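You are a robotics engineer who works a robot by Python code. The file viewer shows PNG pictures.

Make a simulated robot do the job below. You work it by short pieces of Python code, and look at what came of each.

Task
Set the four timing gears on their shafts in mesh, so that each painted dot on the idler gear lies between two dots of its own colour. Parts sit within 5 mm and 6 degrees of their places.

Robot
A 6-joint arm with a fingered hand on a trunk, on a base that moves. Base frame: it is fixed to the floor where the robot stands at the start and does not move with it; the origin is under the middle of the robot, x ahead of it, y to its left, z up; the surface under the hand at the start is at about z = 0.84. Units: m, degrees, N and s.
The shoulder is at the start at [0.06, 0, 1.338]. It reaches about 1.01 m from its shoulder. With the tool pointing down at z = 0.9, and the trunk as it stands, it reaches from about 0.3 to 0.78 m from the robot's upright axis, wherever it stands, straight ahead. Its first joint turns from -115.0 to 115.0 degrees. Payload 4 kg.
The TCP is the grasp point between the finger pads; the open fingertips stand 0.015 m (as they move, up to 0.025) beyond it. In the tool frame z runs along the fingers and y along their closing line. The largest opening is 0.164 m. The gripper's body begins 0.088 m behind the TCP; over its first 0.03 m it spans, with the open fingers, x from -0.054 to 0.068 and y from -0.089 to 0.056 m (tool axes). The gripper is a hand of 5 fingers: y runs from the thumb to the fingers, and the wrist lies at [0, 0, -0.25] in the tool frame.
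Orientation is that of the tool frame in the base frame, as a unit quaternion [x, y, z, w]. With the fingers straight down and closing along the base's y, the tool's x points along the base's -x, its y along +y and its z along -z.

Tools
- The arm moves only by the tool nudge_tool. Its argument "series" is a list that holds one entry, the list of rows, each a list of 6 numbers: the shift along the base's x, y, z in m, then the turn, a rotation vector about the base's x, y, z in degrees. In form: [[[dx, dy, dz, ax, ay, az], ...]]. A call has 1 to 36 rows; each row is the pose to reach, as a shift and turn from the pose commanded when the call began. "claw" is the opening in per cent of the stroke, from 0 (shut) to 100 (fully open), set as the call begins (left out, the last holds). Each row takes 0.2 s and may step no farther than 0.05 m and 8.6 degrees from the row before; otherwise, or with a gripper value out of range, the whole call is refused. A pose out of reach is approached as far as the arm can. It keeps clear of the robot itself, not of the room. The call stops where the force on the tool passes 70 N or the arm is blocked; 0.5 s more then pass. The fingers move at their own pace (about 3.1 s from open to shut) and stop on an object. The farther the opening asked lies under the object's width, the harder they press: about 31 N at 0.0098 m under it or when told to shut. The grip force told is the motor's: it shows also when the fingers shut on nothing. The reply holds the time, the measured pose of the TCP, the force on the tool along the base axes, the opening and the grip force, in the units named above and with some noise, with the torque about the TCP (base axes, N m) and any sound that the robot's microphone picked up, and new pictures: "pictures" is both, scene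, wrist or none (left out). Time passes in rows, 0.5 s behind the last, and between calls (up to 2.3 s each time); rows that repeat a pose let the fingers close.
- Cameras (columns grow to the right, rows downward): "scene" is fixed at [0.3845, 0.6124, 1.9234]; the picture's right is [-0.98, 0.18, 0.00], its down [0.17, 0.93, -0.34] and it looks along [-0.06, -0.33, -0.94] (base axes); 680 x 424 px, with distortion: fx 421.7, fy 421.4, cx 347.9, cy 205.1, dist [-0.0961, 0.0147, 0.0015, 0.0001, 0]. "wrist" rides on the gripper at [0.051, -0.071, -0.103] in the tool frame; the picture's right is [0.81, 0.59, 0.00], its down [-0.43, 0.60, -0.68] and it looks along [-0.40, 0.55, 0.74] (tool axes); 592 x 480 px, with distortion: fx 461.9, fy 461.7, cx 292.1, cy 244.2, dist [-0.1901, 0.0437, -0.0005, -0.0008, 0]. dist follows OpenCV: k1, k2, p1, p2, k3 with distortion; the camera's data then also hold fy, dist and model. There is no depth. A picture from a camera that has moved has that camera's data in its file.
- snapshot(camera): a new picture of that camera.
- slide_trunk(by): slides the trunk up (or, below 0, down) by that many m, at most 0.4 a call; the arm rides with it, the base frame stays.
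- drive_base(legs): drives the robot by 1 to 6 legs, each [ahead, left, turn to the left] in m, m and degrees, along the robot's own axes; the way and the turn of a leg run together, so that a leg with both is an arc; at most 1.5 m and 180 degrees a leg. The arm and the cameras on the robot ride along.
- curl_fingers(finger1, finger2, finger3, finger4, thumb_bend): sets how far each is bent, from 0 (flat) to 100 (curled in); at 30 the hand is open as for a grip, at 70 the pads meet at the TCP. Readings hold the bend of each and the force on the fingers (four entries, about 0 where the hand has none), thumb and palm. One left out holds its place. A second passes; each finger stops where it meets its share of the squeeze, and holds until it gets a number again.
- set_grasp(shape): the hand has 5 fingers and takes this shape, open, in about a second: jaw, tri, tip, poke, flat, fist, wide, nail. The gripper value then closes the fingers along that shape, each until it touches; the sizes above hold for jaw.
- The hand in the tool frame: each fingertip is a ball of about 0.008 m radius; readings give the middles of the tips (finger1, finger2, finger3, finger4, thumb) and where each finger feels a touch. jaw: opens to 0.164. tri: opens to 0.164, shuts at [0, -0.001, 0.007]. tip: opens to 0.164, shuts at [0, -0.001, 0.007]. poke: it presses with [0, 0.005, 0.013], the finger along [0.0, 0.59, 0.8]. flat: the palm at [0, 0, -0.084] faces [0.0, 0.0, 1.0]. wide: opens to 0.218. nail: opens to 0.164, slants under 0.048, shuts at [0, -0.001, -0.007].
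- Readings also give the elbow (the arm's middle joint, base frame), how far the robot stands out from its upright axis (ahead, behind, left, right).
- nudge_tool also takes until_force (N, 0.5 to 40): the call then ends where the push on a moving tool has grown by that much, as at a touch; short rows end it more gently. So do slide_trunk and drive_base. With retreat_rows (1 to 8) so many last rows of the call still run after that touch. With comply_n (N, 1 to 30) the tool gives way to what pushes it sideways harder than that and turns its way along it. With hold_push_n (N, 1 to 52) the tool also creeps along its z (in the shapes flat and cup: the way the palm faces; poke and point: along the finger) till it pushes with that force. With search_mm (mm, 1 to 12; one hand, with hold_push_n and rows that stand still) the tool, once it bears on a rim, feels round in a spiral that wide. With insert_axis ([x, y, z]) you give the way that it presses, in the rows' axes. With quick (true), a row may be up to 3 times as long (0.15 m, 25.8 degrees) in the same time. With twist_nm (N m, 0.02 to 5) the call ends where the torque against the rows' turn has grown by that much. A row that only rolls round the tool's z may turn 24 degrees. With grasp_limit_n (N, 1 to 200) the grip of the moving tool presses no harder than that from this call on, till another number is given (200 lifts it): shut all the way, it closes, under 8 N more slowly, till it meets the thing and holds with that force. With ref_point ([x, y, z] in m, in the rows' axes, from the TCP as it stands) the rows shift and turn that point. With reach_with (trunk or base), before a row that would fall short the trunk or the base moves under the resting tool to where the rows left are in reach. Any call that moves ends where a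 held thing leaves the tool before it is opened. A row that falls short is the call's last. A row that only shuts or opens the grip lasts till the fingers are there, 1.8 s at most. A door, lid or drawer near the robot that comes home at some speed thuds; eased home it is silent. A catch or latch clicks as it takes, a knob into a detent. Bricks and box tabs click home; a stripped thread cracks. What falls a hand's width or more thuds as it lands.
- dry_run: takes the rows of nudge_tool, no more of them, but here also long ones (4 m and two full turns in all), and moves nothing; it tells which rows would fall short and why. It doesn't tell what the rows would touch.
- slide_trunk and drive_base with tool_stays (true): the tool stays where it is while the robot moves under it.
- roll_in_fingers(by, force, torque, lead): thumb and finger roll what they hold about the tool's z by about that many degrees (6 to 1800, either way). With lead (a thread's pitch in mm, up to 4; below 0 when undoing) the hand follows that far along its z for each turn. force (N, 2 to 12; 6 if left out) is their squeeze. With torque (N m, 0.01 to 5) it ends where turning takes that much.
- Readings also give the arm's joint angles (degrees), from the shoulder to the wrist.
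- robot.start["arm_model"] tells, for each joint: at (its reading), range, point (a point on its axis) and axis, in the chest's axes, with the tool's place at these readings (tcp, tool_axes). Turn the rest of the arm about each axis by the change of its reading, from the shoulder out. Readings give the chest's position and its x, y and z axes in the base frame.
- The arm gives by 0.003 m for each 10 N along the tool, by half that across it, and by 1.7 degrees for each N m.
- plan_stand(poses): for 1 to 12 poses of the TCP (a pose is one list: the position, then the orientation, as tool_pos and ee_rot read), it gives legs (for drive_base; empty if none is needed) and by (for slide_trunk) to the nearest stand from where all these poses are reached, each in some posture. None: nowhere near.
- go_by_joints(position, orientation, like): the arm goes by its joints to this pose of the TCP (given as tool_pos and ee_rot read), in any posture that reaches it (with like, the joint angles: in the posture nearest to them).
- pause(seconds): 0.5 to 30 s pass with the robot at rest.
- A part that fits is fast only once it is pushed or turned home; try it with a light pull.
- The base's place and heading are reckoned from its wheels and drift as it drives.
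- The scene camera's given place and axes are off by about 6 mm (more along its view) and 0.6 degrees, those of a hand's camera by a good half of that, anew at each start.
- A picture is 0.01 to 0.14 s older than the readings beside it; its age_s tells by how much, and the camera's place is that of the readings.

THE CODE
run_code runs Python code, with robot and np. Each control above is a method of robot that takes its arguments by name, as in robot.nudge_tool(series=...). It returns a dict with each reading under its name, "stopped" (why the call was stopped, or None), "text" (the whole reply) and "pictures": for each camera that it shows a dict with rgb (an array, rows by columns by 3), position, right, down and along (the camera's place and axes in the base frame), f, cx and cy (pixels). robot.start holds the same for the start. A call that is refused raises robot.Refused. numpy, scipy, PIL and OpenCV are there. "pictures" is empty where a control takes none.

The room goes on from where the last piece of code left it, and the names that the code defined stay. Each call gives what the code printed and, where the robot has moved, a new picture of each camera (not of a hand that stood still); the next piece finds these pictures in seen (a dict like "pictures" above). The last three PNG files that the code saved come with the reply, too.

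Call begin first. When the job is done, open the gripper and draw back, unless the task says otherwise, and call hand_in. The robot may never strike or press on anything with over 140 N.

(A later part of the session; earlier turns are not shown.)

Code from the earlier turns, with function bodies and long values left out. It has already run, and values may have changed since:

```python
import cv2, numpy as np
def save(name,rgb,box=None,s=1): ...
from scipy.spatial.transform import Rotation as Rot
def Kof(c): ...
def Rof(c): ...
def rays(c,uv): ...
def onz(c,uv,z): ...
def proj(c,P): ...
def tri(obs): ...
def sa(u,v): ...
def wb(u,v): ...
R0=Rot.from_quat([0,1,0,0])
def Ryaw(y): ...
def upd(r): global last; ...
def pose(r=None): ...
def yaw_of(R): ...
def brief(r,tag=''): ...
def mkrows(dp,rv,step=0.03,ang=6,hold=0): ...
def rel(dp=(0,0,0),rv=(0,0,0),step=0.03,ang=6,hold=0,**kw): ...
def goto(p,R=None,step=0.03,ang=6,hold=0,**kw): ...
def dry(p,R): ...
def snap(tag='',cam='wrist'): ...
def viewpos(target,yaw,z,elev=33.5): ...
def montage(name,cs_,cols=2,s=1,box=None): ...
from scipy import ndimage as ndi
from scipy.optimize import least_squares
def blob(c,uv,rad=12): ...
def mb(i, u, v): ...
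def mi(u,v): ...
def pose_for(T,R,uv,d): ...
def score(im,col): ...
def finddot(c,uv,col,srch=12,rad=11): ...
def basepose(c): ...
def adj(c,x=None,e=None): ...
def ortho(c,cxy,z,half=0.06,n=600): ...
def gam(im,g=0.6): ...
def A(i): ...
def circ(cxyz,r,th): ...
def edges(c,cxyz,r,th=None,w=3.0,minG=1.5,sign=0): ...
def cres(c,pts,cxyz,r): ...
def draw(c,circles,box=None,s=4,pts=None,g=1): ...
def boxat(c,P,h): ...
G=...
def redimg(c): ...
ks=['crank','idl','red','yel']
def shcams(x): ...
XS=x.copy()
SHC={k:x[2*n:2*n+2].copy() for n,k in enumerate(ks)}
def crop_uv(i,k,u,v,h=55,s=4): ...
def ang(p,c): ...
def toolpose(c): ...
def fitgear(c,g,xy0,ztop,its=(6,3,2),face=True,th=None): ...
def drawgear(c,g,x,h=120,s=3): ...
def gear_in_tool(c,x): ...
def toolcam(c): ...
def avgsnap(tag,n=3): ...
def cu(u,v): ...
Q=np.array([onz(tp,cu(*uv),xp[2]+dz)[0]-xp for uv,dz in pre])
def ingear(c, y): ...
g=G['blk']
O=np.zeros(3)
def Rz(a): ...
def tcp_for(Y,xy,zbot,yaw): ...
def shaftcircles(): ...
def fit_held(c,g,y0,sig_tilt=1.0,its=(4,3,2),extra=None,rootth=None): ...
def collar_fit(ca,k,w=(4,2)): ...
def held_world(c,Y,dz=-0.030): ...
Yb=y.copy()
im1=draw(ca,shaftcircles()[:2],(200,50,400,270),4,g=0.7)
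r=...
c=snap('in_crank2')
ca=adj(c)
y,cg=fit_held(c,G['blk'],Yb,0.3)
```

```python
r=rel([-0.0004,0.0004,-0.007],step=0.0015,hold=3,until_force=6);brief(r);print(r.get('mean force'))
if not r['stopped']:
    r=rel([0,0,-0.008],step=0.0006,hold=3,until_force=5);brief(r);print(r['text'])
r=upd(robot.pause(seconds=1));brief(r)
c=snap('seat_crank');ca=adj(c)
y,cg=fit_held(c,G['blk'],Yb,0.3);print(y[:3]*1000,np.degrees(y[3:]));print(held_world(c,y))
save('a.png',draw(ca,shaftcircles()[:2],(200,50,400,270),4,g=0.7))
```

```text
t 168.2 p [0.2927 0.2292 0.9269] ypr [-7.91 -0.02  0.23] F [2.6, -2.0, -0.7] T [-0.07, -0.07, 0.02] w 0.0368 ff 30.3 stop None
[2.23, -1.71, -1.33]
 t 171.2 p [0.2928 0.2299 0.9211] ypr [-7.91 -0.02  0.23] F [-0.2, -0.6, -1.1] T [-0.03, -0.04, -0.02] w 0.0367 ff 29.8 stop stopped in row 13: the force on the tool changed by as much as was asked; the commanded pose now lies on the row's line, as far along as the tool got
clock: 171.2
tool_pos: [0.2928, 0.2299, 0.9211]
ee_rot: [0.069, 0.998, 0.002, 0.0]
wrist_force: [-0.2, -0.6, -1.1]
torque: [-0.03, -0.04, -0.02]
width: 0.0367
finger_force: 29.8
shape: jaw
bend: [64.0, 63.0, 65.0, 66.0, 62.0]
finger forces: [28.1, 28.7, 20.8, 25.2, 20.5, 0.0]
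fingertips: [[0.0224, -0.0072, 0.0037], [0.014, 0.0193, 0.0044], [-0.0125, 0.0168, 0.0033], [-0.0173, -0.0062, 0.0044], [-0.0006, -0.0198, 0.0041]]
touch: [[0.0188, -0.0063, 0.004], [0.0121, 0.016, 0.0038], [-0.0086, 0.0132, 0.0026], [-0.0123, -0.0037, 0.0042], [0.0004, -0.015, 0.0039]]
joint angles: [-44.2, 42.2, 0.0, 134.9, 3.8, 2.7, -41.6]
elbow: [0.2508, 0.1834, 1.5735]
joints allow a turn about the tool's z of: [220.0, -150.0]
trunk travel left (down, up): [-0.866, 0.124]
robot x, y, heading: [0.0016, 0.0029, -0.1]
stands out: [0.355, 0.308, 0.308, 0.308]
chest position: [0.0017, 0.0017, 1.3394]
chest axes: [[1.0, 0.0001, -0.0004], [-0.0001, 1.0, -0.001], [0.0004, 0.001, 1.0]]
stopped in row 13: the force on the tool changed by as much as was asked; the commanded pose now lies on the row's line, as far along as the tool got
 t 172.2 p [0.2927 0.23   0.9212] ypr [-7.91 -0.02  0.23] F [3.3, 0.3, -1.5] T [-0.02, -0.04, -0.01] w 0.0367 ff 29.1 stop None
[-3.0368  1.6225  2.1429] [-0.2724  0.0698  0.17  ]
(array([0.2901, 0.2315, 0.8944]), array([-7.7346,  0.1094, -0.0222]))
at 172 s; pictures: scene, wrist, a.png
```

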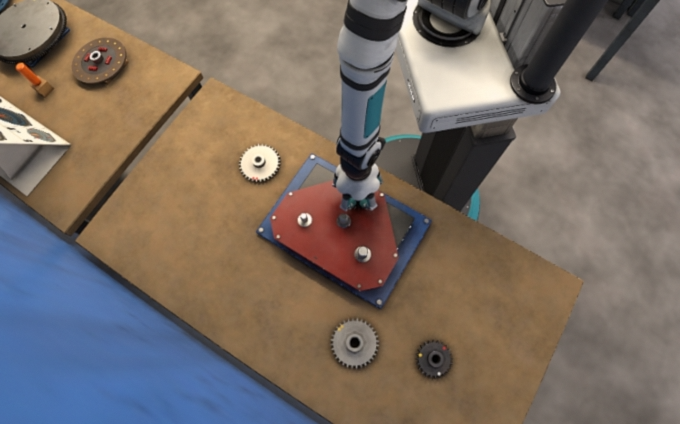

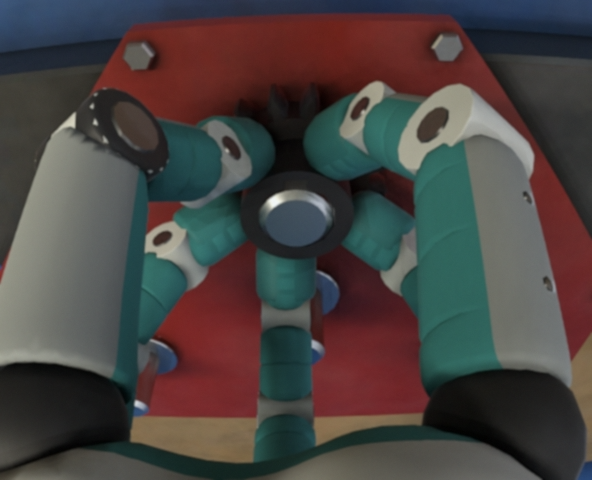

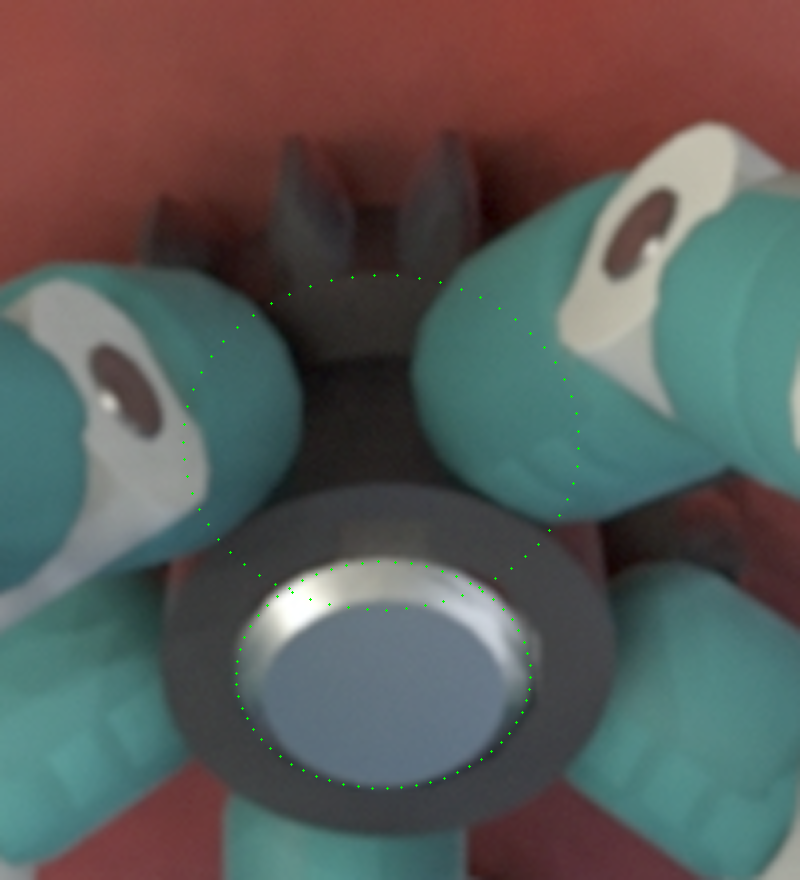

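```python
r=rel([0,0,-0.002],step=0.0007,hold=5);brief(r);print(r.get('mean force'))
r=rel([0,0,0.0017],step=0.0007,hold=3);brief(r);print(r.get('mean force'))
r=rel(hold=8,claw=36);brief(r);print(r['finger forces'],r['fingertips'])
r=rel([0,0,0.045],step=0.008,hold=2);brief(r)
c=snap('after_crank')
```

```text
t 174.3 p [0.2928 0.2299 0.9209] ypr [-8.02 -0.02  0.23] F [-0.3, 1.3, 3.5] T [-0.01, -0.04, -0.02] w 0.0367 ff 30.2 stop None
[-0.15, 0.88, 3.65]
 t 176.0 p [0.2929 0.2299 0.9209] ypr [-7.91 -0.02  0.23] F [-0.3, 0.3, 0.3] T [-0.02, -0.03, -0.01] w 0.0368 ff 30.0 stop None
[-0.12, 0.85, 1.66]
 t 178.9 p [0.293  0.2299 0.9209] ypr [-7.91  0.1   0.24] F [-0.8, 0.7, 0.0] T [-0.03, 0.02, 0.03] w 0.0598 ff 0.0 stop None
[0.0, 0.1, 0.1, 0.1, 0.1, 0.0] [[0.0361, -0.0127, 0.006], [0.0216, 0.0303, 0.0066], [-0.0221, 0.0299, 0.0061], [-0.035, -0.013, 0.0072], [-0.0006, -0.0368, 0.0061]]
 t 180.6 p [0.2929 0.2292 0.9666] ypr [-7.91  0.1   0.24] F [0.1, 0.1, 0.6] T [0.03, 0.02, 0.0] w 0.0598 ff 0.0 stop None
at 181 s; pictures: scene, wrist
```

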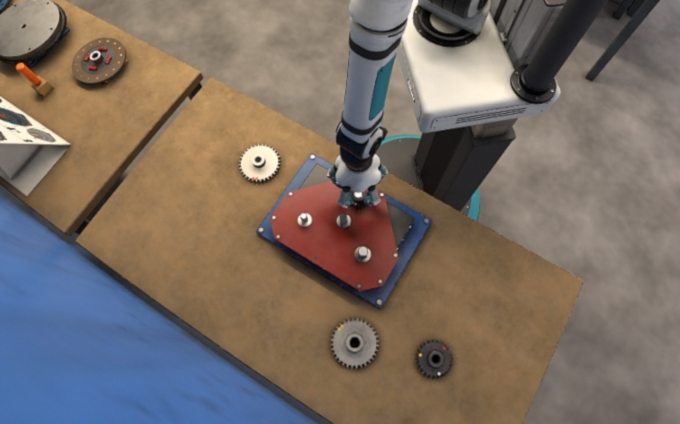

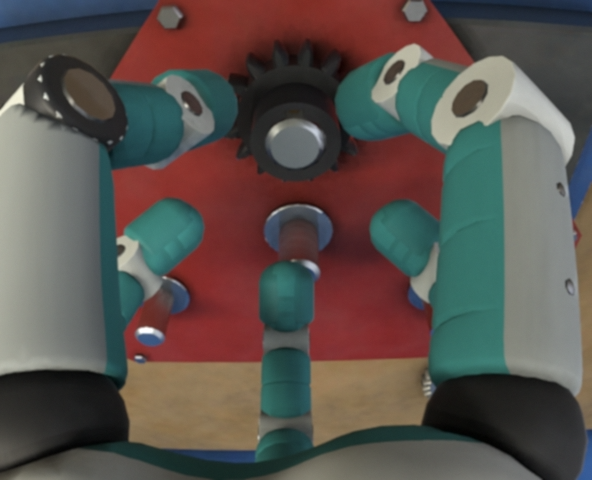

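```python
r=goto([0.30,0.24,1.0],-90,claw=70);brief(r)
r=goto([0.305,0.247,0.985],-185,hold=3);brief(r)
c=avgsnap('crank_look',2);ca=adj(c)
x,q=fitgear(ca,G['blk'],SHC['crank'],0.9245);print(x,q)
ZF=0.9065
def dots_near(ca,cxy,zf,rad,angs,col,srch=7):
    out=[]
    for a in angs:
        P=np.r_[cxy+rad*np.array([np.cos(np.radians(a)),np.sin(np.radians(a))]),zf]
        q,ar=finddot(ca,proj(ca,P)[0],col,srch,13)
        Pw=onz(ca,q,zf)[0];out.append((ang(Pw,cxy),np.hypot(*(Pw[:2]-cxy))*1000,ar,Pw))
    return out
for o in dots_near(ca,x[:2],x[2]-0.018,0.0207,[47.8-11.25,47.8+11.25],'w'): print(o)
save('a.png',drawgear(ca,G['blk'],x))
```

```text
t 183.9 p [0.3005 0.2396 1.0002] ypr [-90.16   0.32  -0.32] F [0.7, -0.1, -0.4] T [0.04, -0.02, -0.03] w 0.1126 ff 0.0 stop None
 t 187.8 p [0.3051 0.2468 0.9862] ypr [175.3   -0.1   -0.46] F [-0.1, 0.7, -0.1] T [0.0, -0.01, -0.01] w 0.1126 ff 0.0 stop None
[0.2904 0.2309 0.9257] 0.08634632136906262
(np.float64(36.72830164865849), np.float64(20.839638860919496), np.float64(130.86295312995844), array([0.3071, 0.2433, 0.9077]))
(np.float64(59.66606039013103), np.float64(21.01461320716233), np.float64(119.86281919319735), array([0.301 , 0.249 , 0.9077]))
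at 188 s; pictures: scene, wrist, a.png
```

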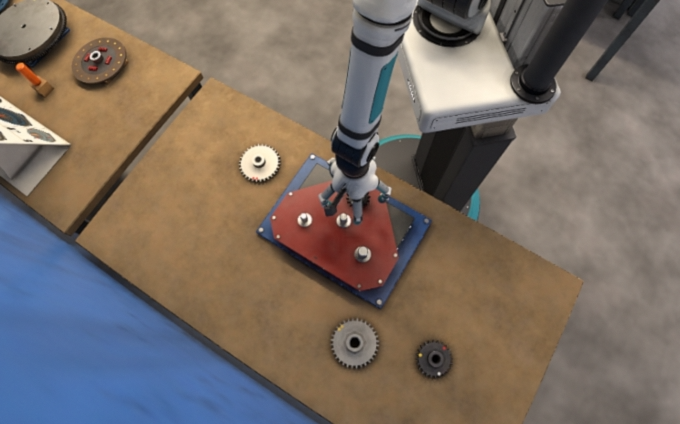

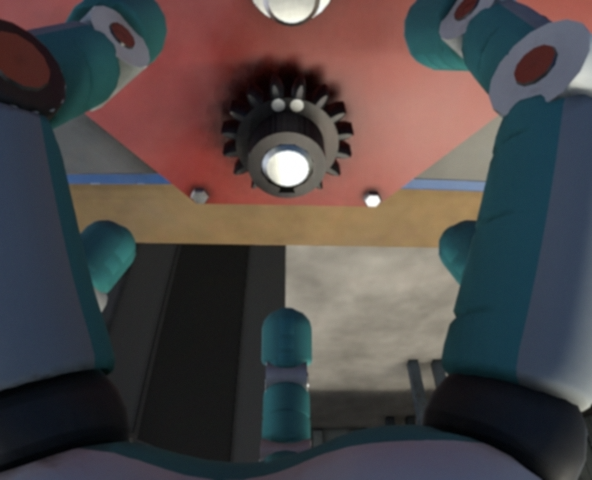

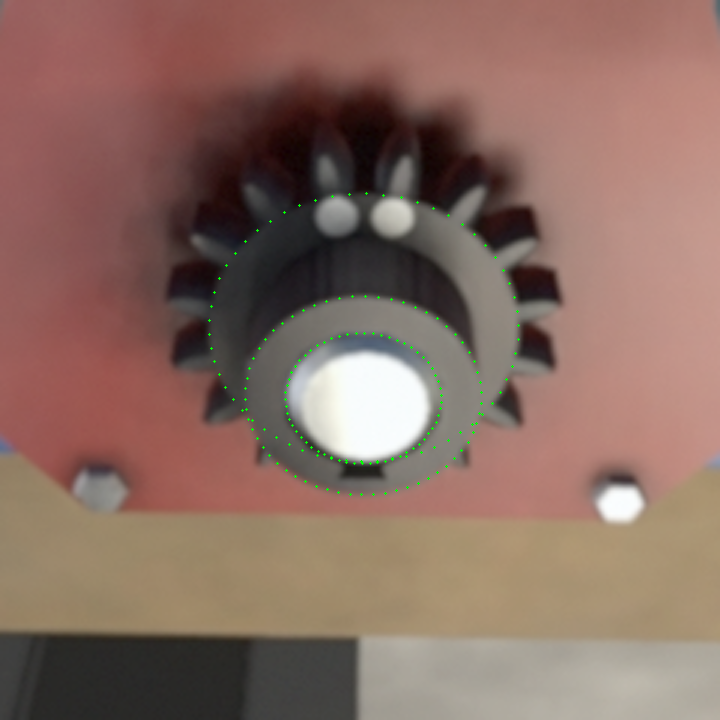

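```python
gi=G['idl']['c']
r=goto([0.30,0.27,1.01],-180);brief(r)
r=goto([gi[0],gi[1],1.0],-140.4,claw=42);brief(r)
r=goto([gi[0],gi[1],0.90],-140.4,hold=3);brief(r)
c=snap('pre_idl');ca=adj(c)
x,q=fitgear(ca,G['idl'],gi,0.8691);print(x,q,toolpose(c)[0])
d=x-toolpose(c)[0];print(d)
r=rel([d[0],d[1],d[2]-0.0016],step=0.008,hold=3,until_force=5);brief(r)
c=snap('pre_idl2');ca=adj(c)
x,q=fitgear(ca,G['idl'],gi,0.8691);print(x,q,x-toolpose(c)[0])
save('a.png',drawgear(ca,G['idl'],x,h=140))
```

```text
t 188.8 p [0.3006 0.2689 1.0093] ypr [-180.     -0.11   -0.  ] F [1.1, 0.1, 0.6] T [0.0, 0.02, 0.02] w 0.1127 ff 0.1 stop None
 t 192.0 p [0.1853 0.6483 0.9977] ypr [-140.85    0.07   -0.15] F [-0.7, 0.2, -0.1] T [0.0, 0.01, -0.01] w 0.0677 ff 0.1 stop None
 t 193.7 p [0.1857 0.6498 0.8996] ypr [-140.23    0.07   -0.15] F [-0.8, 0.8, 0.3] T [-0.03, -0.02, -0.01] w 0.0678 ff 0.1 stop None
[0.187  0.6486 0.8687] 0.0872944965374517 [0.1855 0.6507 0.8993]
[ 0.0015 -0.0021 -0.0306]
 t 195.7 p [0.1879 0.6504 0.8693] ypr [-140.23    0.07   -0.15] F [-0.3, 0.4, -0.7] T [0.0, -0.01, -0.03] w 0.0678 ff 0.0 stop None
[0.1865 0.6492 0.8685] 0.11435129263247072 [-0.0006 -0.0009 -0.0006]
at 196 s; pictures: scene, wrist, a.png
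```

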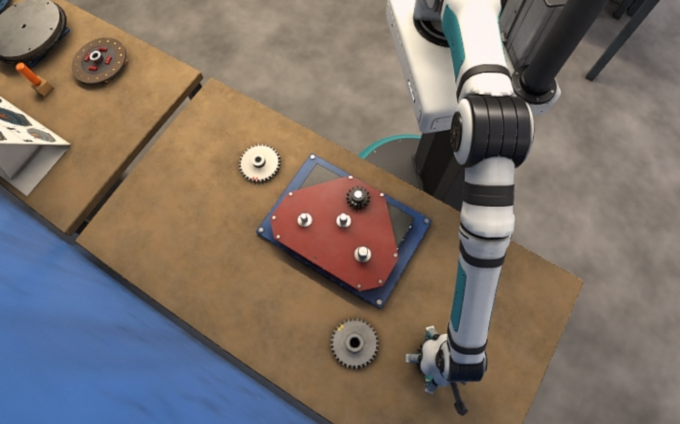

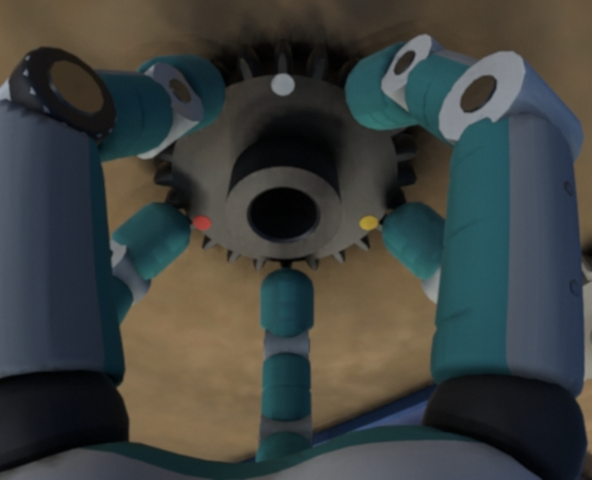

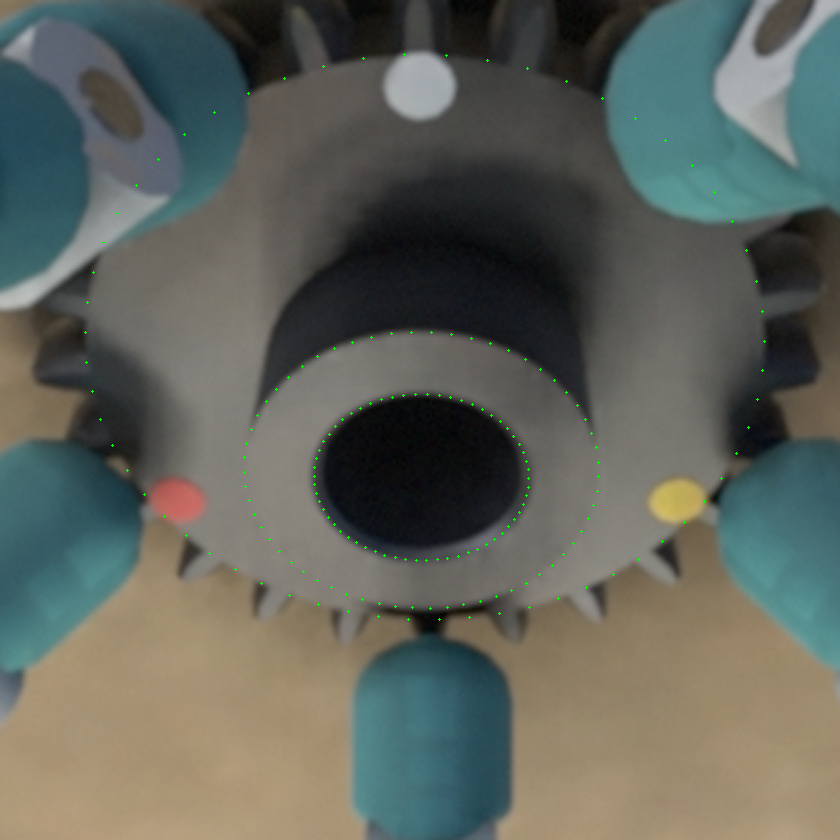

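```python
r=rel([-0.0005,-0.0007,-0.0020],step=0.001,hold=3,until_force=5);brief(r)
r=rel(hold=16,claw=0,grasp_limit_n=30);brief(r);print(r['fingertips'],r['finger forces'])
r=rel([0,0,0.03],step=0.005,hold=6);brief(r);print(r['mean force'],r['fingertips'],r['finger forces'])
c=avgsnap('lift_idl',3)
save('a.png',gam(c['rgb'],0.6),(140,20,450,300),4)
```

```text
t 197.3 p [0.1878 0.649  0.868 ] ypr [-140.23    0.11   -0.04] F [-0.2, 0.0, -0.2] T [0.0, -0.03, -0.03] w 0.0678 ff 0.0 stop None
 t 202.2 p [0.1878 0.6487 0.8676] ypr [-140.23    0.07   -0.15] F [0.3, 0.1, -1.7] T [0.0, 0.01, 0.04] w 0.0332 ff 29.9 stop None
[[0.021, -0.006, 0.0066], [0.0122, 0.0167, 0.0048], [-0.0126, 0.0187, 0.0058], [-0.0222, -0.0088, 0.0053], [-0.0002, -0.0232, 0.0051]] [25.8, 25.7, 28.0, 27.7, 27.8, 0.0]
 t 204.9 p [0.1864 0.6509 0.8974] ypr [-140.23    0.07   -0.15] F [-0.6, -0.6, -6.0] T [0.0, 0.01, -0.02] w 0.0332 ff 30.4 stop None
[0.07, 0.0, -5.07] [[0.02, -0.0071, 0.006], [0.0118, 0.0175, 0.0064], [-0.0126, 0.0187, 0.0058], [-0.0215, -0.0071, 0.0057], [-0.0002, -0.0232, 0.0051]] [26.1, 25.4, 28.0, 28.3, 28.1, 0.0]
at 205 s; pictures: scene, wrist, a.png
```

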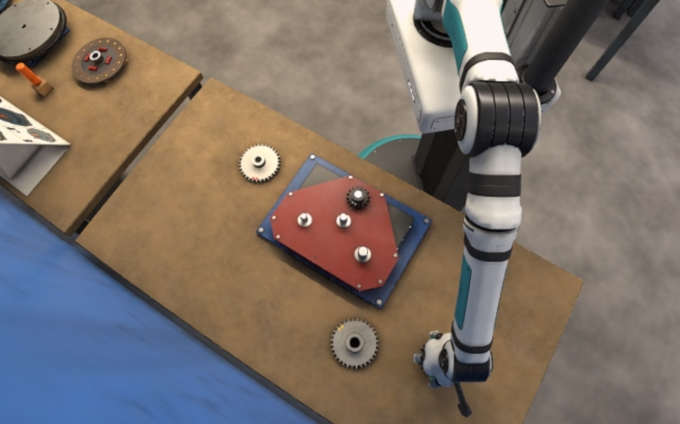

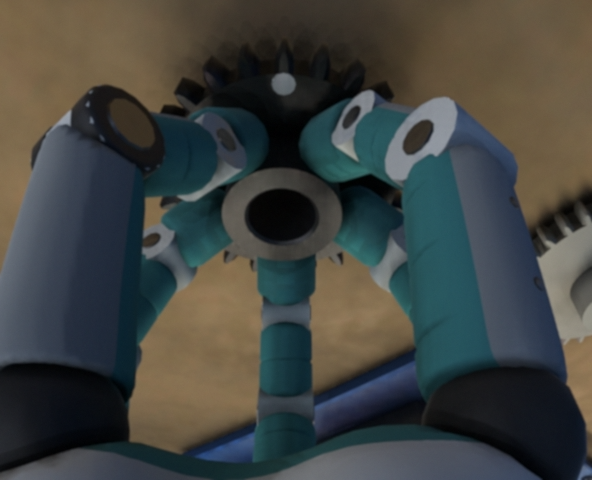

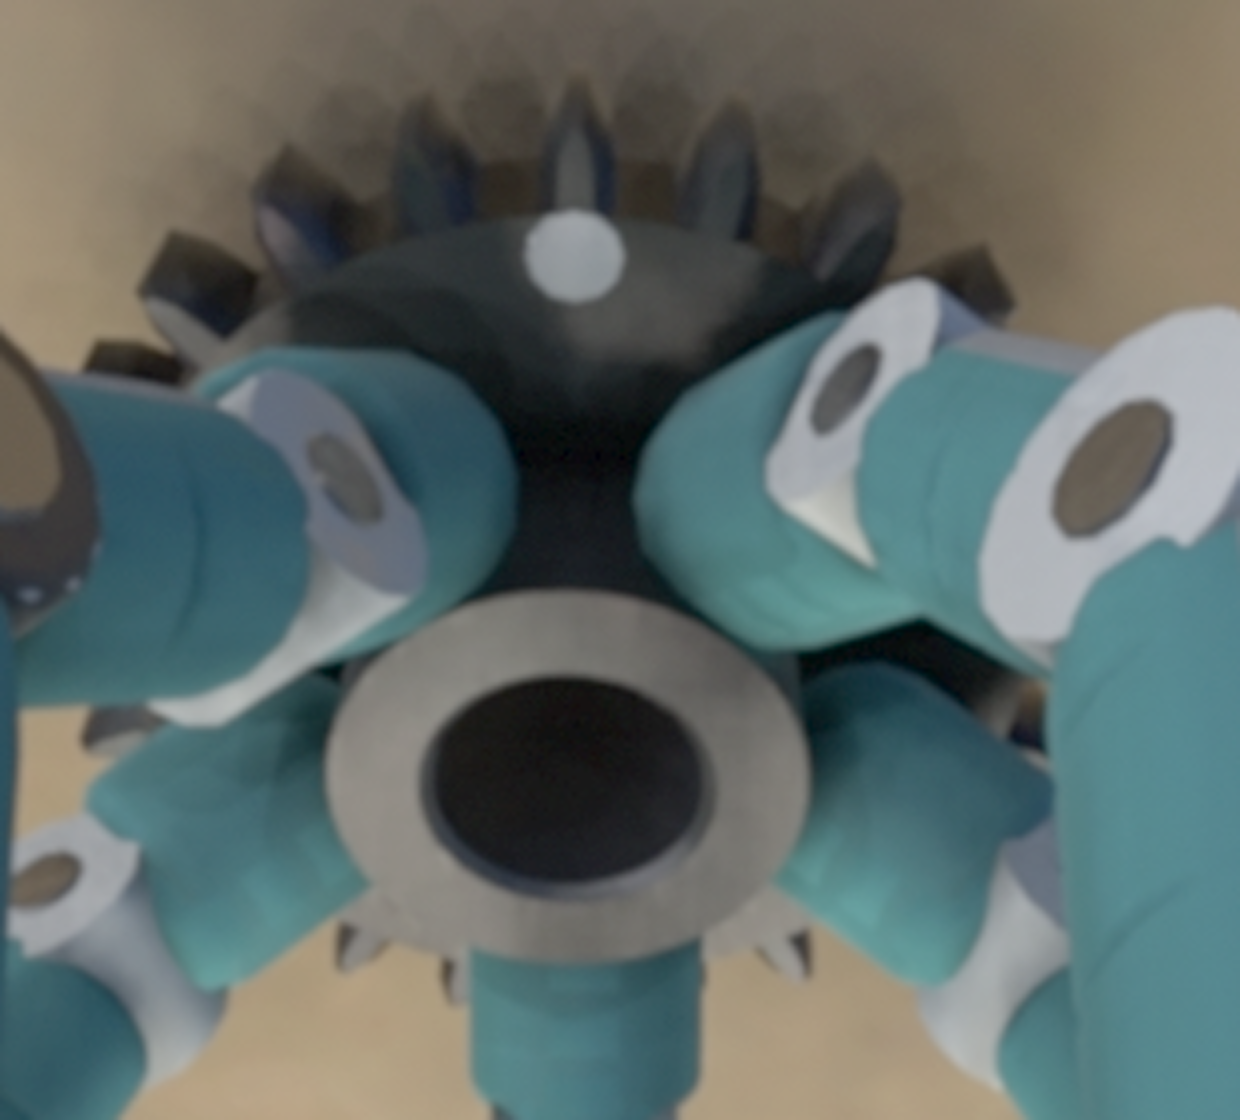

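```python
A0=-125.7
def pol(r,a,z): return np.array([r*np.cos(np.radians(a)),r*np.sin(np.radians(a)),z])
def fit_dots(c,g,y0,Pd,col,rootspan=35,its=(4,3,2)):
    t=ingear(toolcam(c),y0);uv=[finddot(c,u,col,8,15)[0] for u in proj(t,Pd)]
    y0=np.array(y0)
    return fit_held(c,g,y0,3.0,its,extra=(Pd,np.array(uv)),rootth=np.radians(A0+np.arange(-rootspan,rootspan+.1,1.5)))
def drawheld(cg,g,N,ph,box=(140,0,450,300),s=3):
    rt=g['root']+0.0065
    tips=[pol(rt,A0+ph+360/N*i,z) for i in range(N) for z in(-0.018,-0.030)]
    return draw(cg,[(O,g['hub']),(O,g['bore']),(O-[0,0,.018],g['root'])],box,s,pts=proj(cg,tips),g=0.6)
PdI=np.array([pol(0.03475,A0,-0.018)])
y,cg=fit_dots(c,G['idl'],np.r_[0.001,-0.001,0.001,0,0,0],PdI,'w',its=(6,4,2));print(y[:3]*1000,np.degrees(y[3:]))
Yi=y.copy();im1=drawheld(cg,G['idl'],24,0)
yawI=-132.5-A0-np.degrees(y[5]);print(yawI)
r=goto([0.19,0.64,1.01],-140);brief(r)
pt=tcp_for(Yi,SHC['idl'],0.9265+0.055,yawI);print(pt)
r=goto(pt+[0,0,0.005],yawI,hold=2,ang=5);brief(r)
r=goto(pt,yawI,step=0.01,hold=3);brief(r)
c=avgsnap('over_idl',2);ca=adj(c)
y,cg=fit_dots(c,G['idl'],Yi,PdI,'w');print(y[:3]*1000,np.degrees(y[3:]));print(held_world(c,y))
montage('a.png',[im1,drawheld(cg,G['idl'],24,0)],2)
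save('b.png',draw(ca,shaftcircles(),(0,0,592,400),2,g=0.8))
```

```text
[ 0.8632 -0.6678  1.3624] [ 0.1067  0.1777 -1.3023]
-5.497738455006365
 t 206.2 p [0.1895 0.6388 1.011 ] ypr [-139.87    0.04    0.11] F [0.1, -0.5, -5.5] T [0.02, -0.01, 0.0] w 0.0332 ff 30.2 stop None
[0.3366 0.2836 1.0101]
 t 212.9 p [0.3399 0.2821 1.013 ] ypr [-5.84  0.01 -0.23] F [0.1, 0.2, -4.4] T [0.01, -0.01, -0.02] w 0.033 ff 29.7 stop None
 t 213.7 p [0.3364 0.2843 1.0112] ypr [-5.39  0.13 -0.22] F [0.2, 0.2, -4.8] T [0.02, 0.02, 0.05] w 0.033 ff 29.9 stop None
[ 0.523  -0.624   1.2153] [-0.1562 -0.315  -0.6201]
(array([0.3369, 0.2839, 0.9825]), array([-5.9358, -0.1905, -0.4981]))
at 214 s; pictures: scene, wrist, a.png, b.png
```

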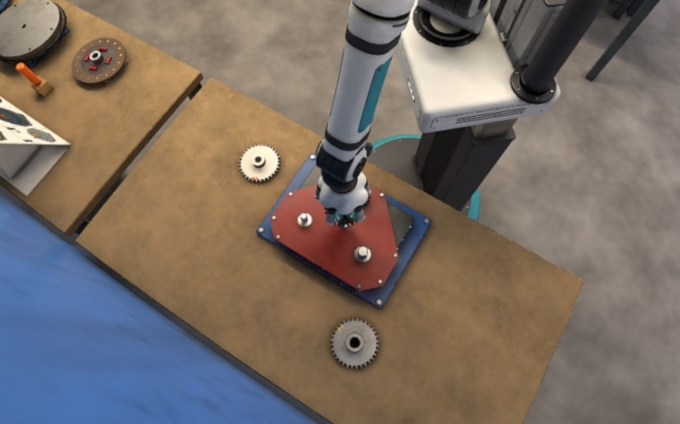

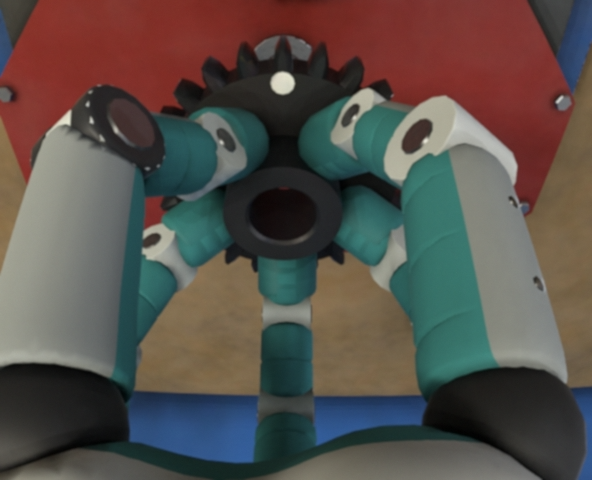

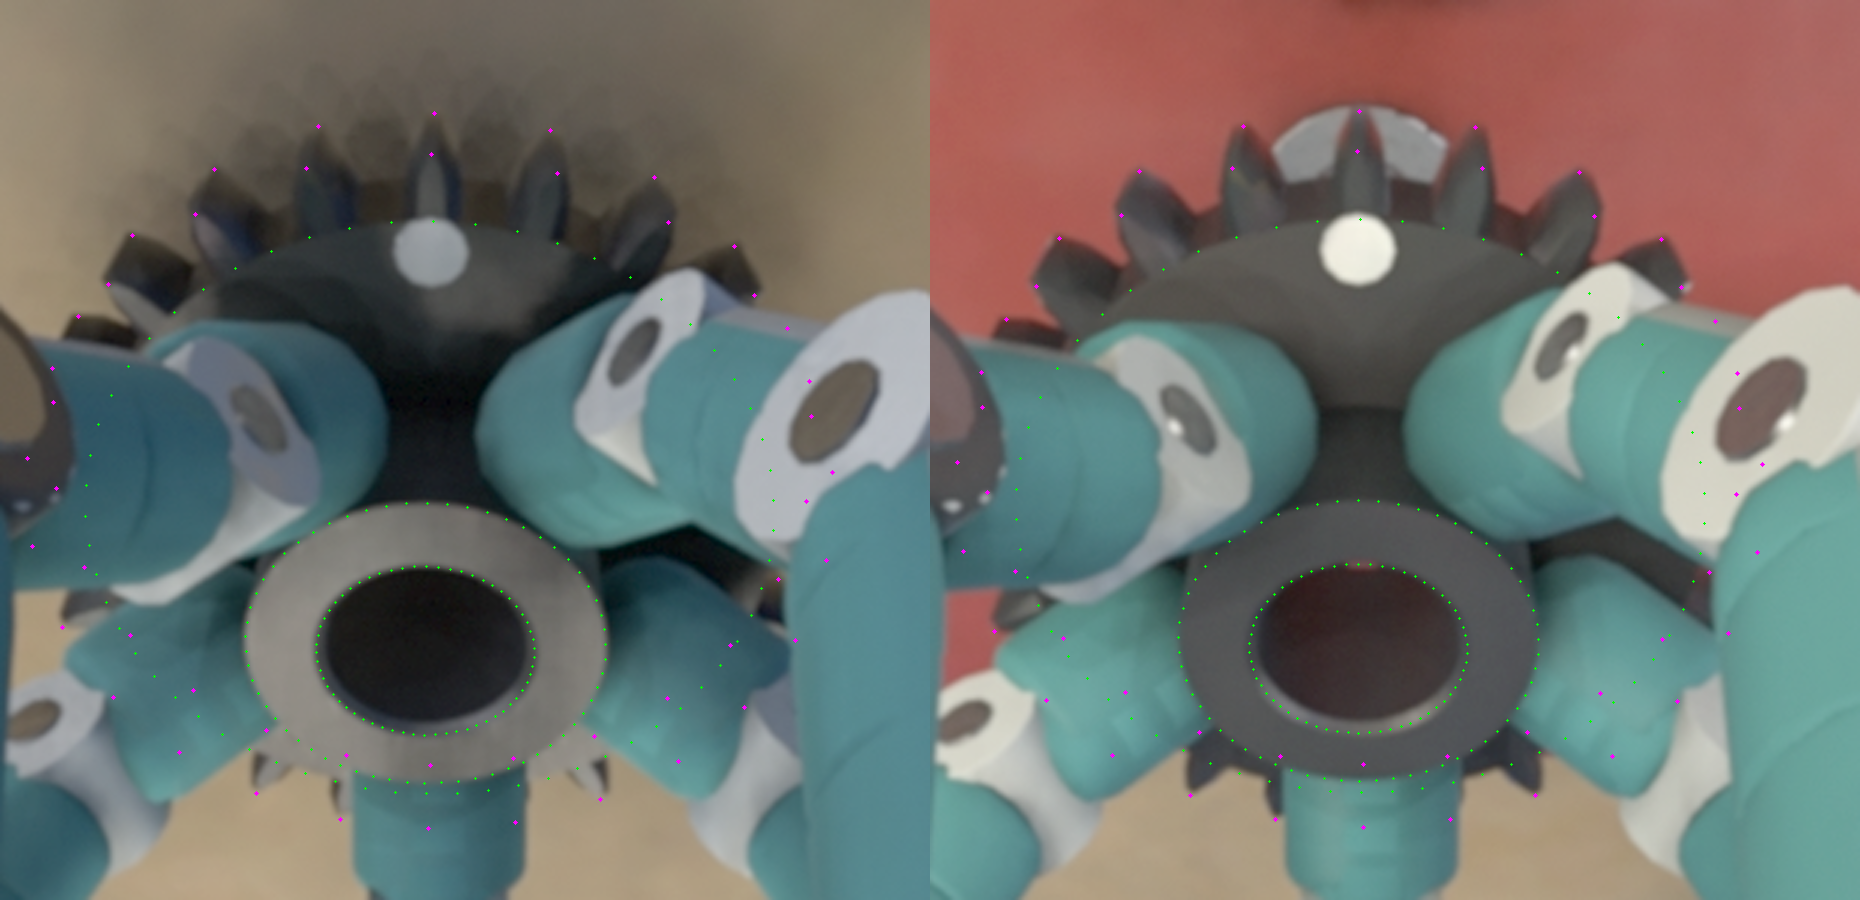

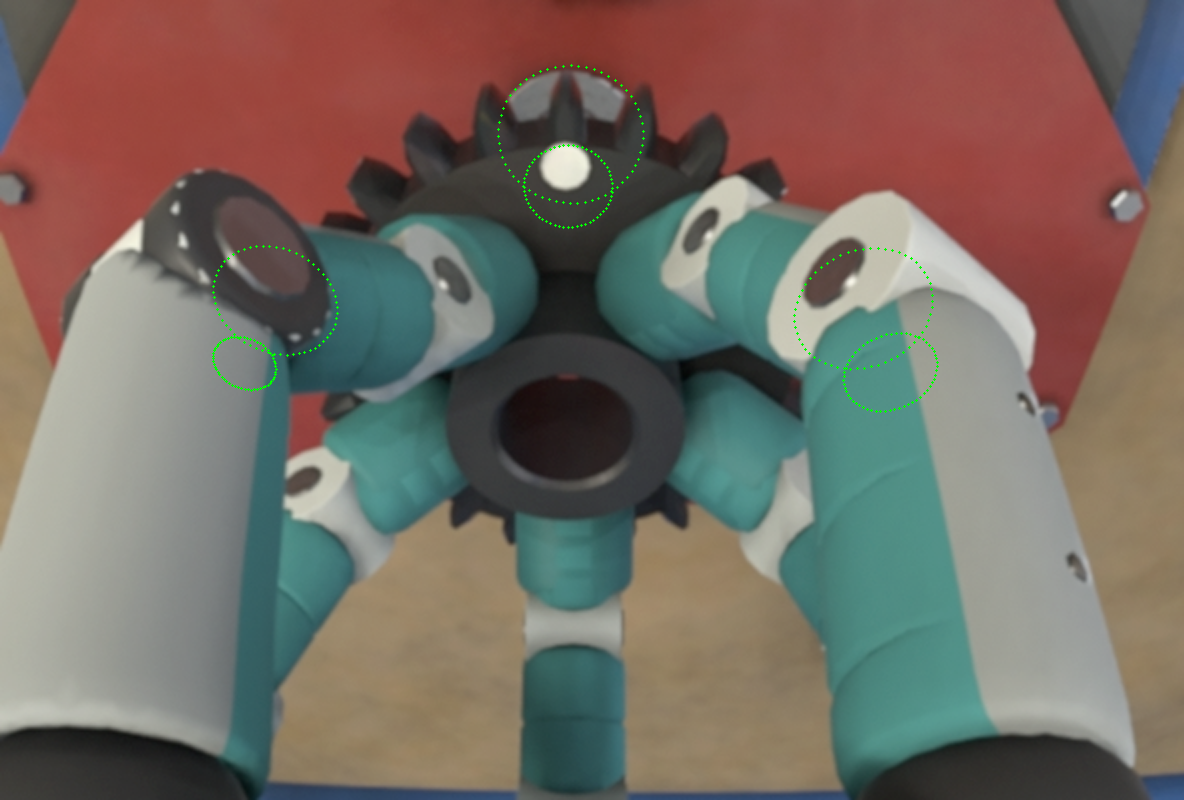

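```python
Yi=y.copy()
cf=collar_fit(ca,'idl',w=(4,2));print(cf)
hw,e=held_world(c,Yi)
d=0.5*(cf[0]+SHC['idl'])-hw[:2];print(d)
r=rel([d[0],d[1],0.9305-hw[2]],[0.3,0.2,-132.5-A0-e[0]],step=0.01,hold=3);brief(r)
c=avgsnap('near_idl',2);ca=adj(c)
y,cg=fit_dots(c,G['idl'],Yi,PdI,'w');print(y[:3]*1000,np.degrees(y[3:]));print(held_world(c,y))
crk=[(np.r_[SHC['crank'],0.907],G['blk']['root'])]
save('b.png',draw(ca,shaftcircles()+crk,(100,0,492,300),4,g=0.7,pts=proj(ca,[np.r_[SHC['crank'],0]+pol(0.030,48.2+11.25+22.5*i,0.907) for i in range(-3,3)])))
```

```text
(array([0.3383, 0.283 ]), 23, np.float64(0.286234396379096))
[ 0.0009 -0.001 ]
 t 215.6 p [0.3353 0.2847 0.9602] ypr [-5.84  0.23  0.01] F [-1.2, -0.2, -5.6] T [0.01, -0.02, -0.04] w 0.0331 ff 29.6 stop None
[ 0.5901 -0.7057  1.1674] [ 0.1433 -0.1765 -0.9421]
(array([0.3358, 0.2845, 0.9312]), array([-6.7511,  0.0659,  0.1488]))
at 216 s; pictures: scene, wrist, b.png
```

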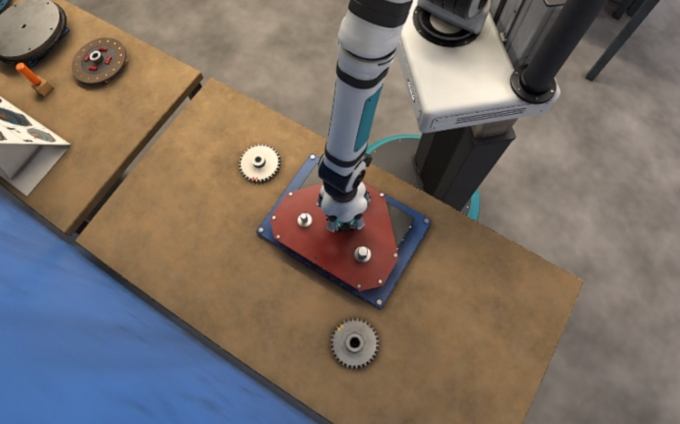

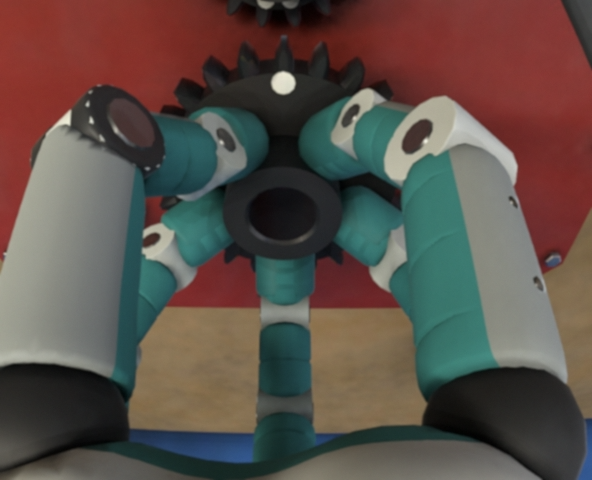

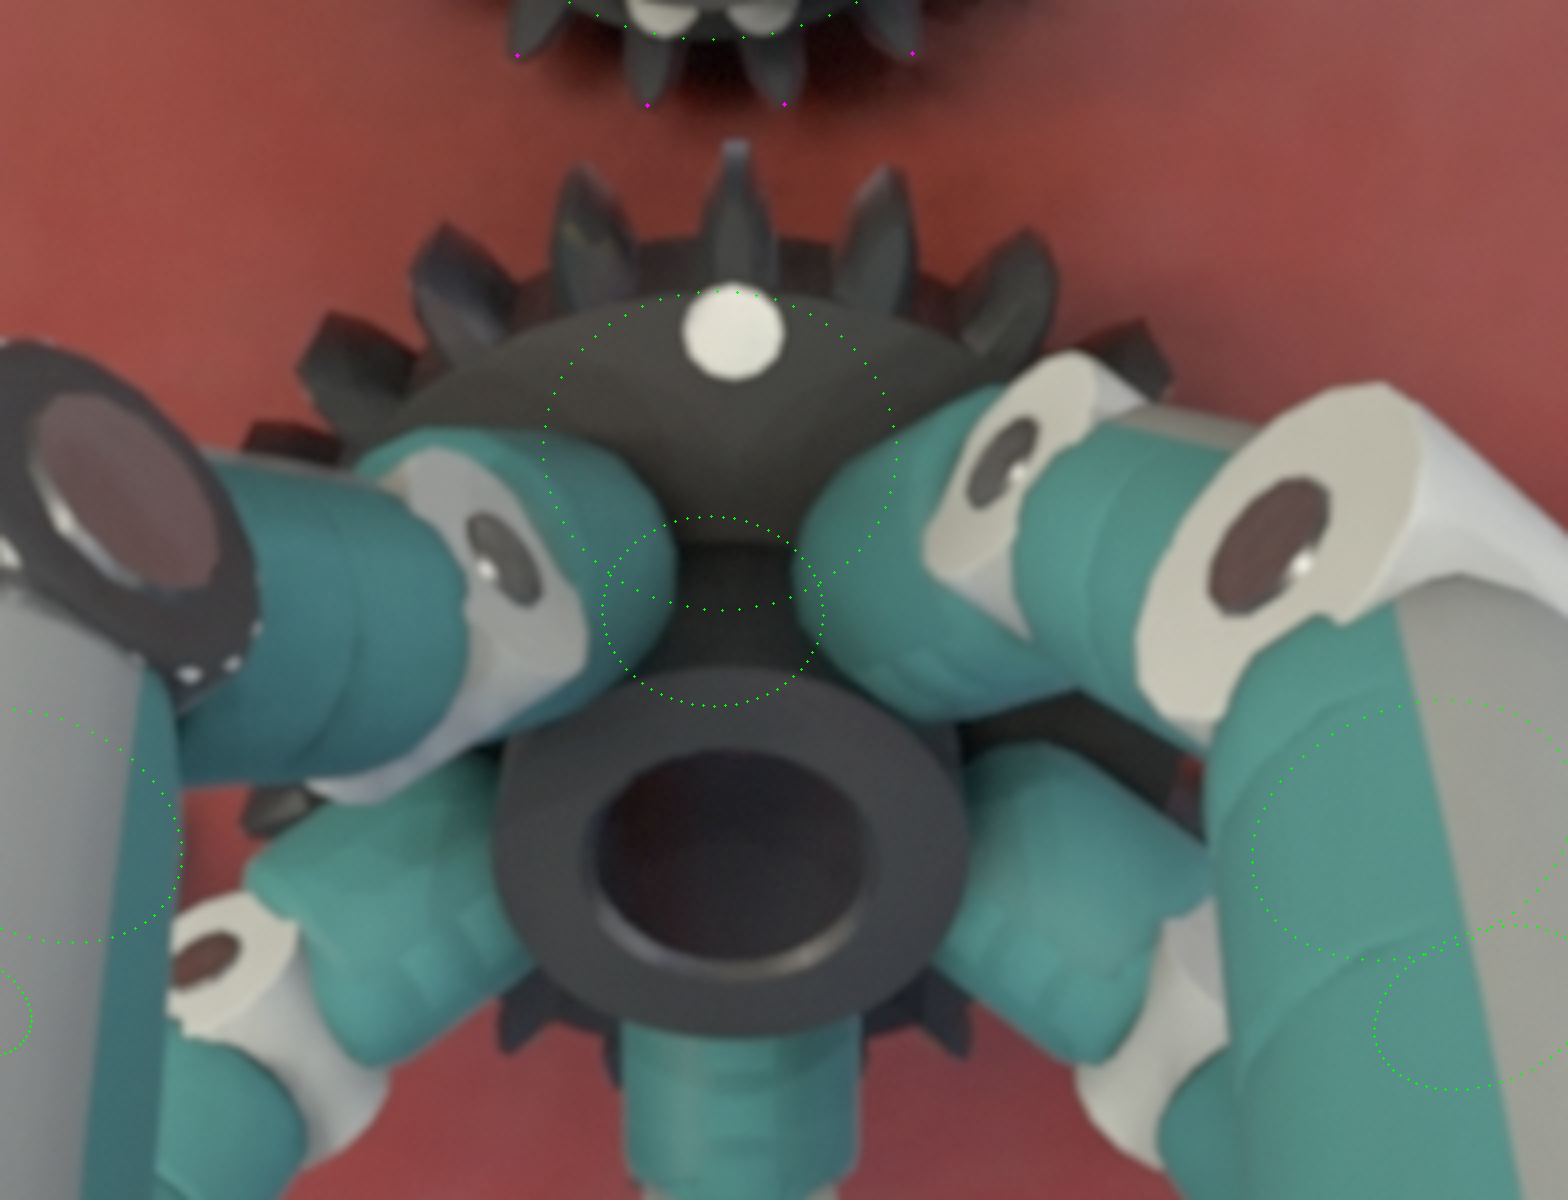

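```python
Yi=y.copy()
def check(tag,g,Y,Pd,col):
    c=snap(tag);y,cg=fit_dots(c,g,Y,Pd,col);hw,e=held_world(c,y)
    print(tag,'in hand',y[:3]*1000,np.degrees(y[3:]),'bottom',hw*1000,'dotdir',A0+e[0],'tilt',e[1:])
    return c,y,hw,e
r=rel([0.0014,-0.0014,-0.002],step=0.001,hold=3);brief(r)
c,y,hw,e=check('n',G['idl'],Yi,PdI,'w');print(SHC['idl']-hw[:2])
def crkview(c): return draw(adj(c),crk,(200,0,370,130),5,g=0.7,pts=proj(adj(c),[np.r_[SHC['crank'],0]+pol(0.030,48.2+11.25+22.5*i,0.907) for i in range(-3,3)]))
save('b.png',crkview(c))
```

```text
t 216.9 p [0.3362 0.282  0.9578] ypr [-5.84  0.23  0.01] F [-1.6, 0.8, -4.8] T [0.01, -0.05, 0.01] w 0.0331 ff 30.4 stop None
n in hand [ 0.5848 -0.7126  1.1967] [ 0.2307 -0.1051 -0.8924] bottom [336.7928 281.817  929.6379] dotdir -132.40109891828232 tilt [0.1064 0.2375]
[0.0005 0.0011]
at 217 s; pictures: scene, wrist, b.png
```

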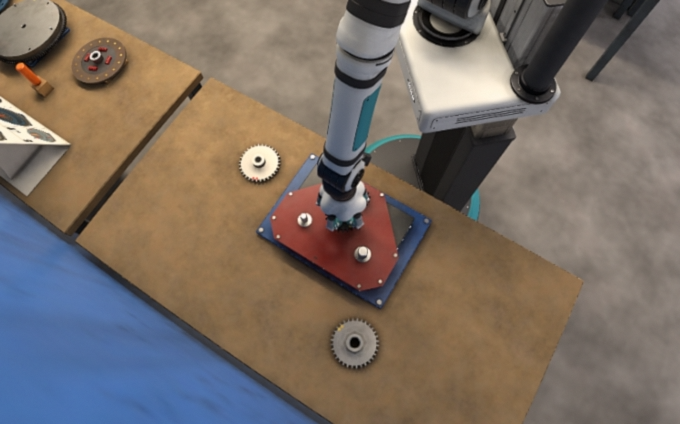

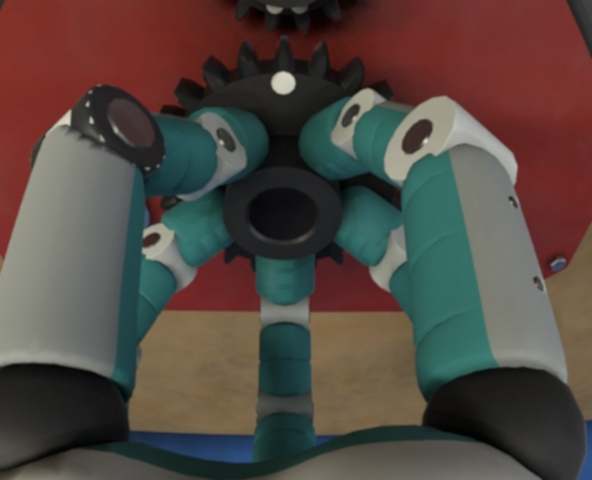

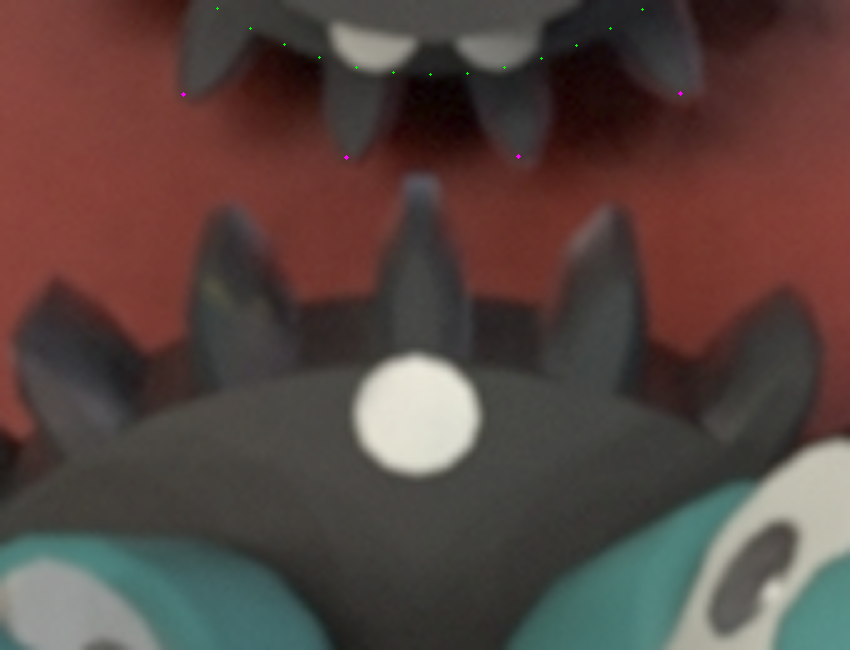

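```python
r=rel([0.0002,0.0009,-0.001],step=0.001,hold=2);brief(r)
for i in range(3):
    r=rel([0,0,-0.006],step=0.0012,hold=4,until_force=6);brief(r);print(r.get('mean force'))
    if r['stopped']: break
c,y,hw,e=check('n',G['idl'],Yi,PdI,'w');print(SHC['idl']-hw[:2])
save('b.png',crkview(c))
```

```text
t 217.8 p [0.3356 0.2823 0.9577] ypr [-5.84  0.23  0.01] F [-0.8, -0.6, -6.1] T [0.03, -0.02, 0.04] w 0.0331 ff 30.0 stop None
 t 220.0 p [0.3384 0.284  0.9507] ypr [-5.85  0.22  0.13] F [-0.3, -0.3, -5.9] T [0.01, 0.03, 0.04] w 0.0331 ff 29.8 stop None
[-0.42, 1.47, -4.93]
 t 222.2 p [0.338  0.2824 0.9452] ypr [-5.96  0.1   0.23] F [-0.9, 3.2, -4.2] T [0.05, 0.04, 0.0] w 0.0331 ff 30.0 stop None
[-1.17, 2.87, -3.97]
 t 224.6 p [0.3367 0.2834 0.9389] ypr [-5.96  0.11  0.12] F [-0.6, 0.3, -4.6] T [0.0, -0.03, -0.02] w 0.0331 ff 29.8 stop None
[-0.11, 0.53, -5.29]
n in hand [ 0.4719 -0.7368  1.0978] [ 0.259   0.0414 -0.7713] bottom [337.4351 283.1807 910.0255] dotdir -132.35656905883292 tilt [0.1753 0.3559]
[-0.0001 -0.0003]
at 225 s; pictures: scene, wrist, b.png
```

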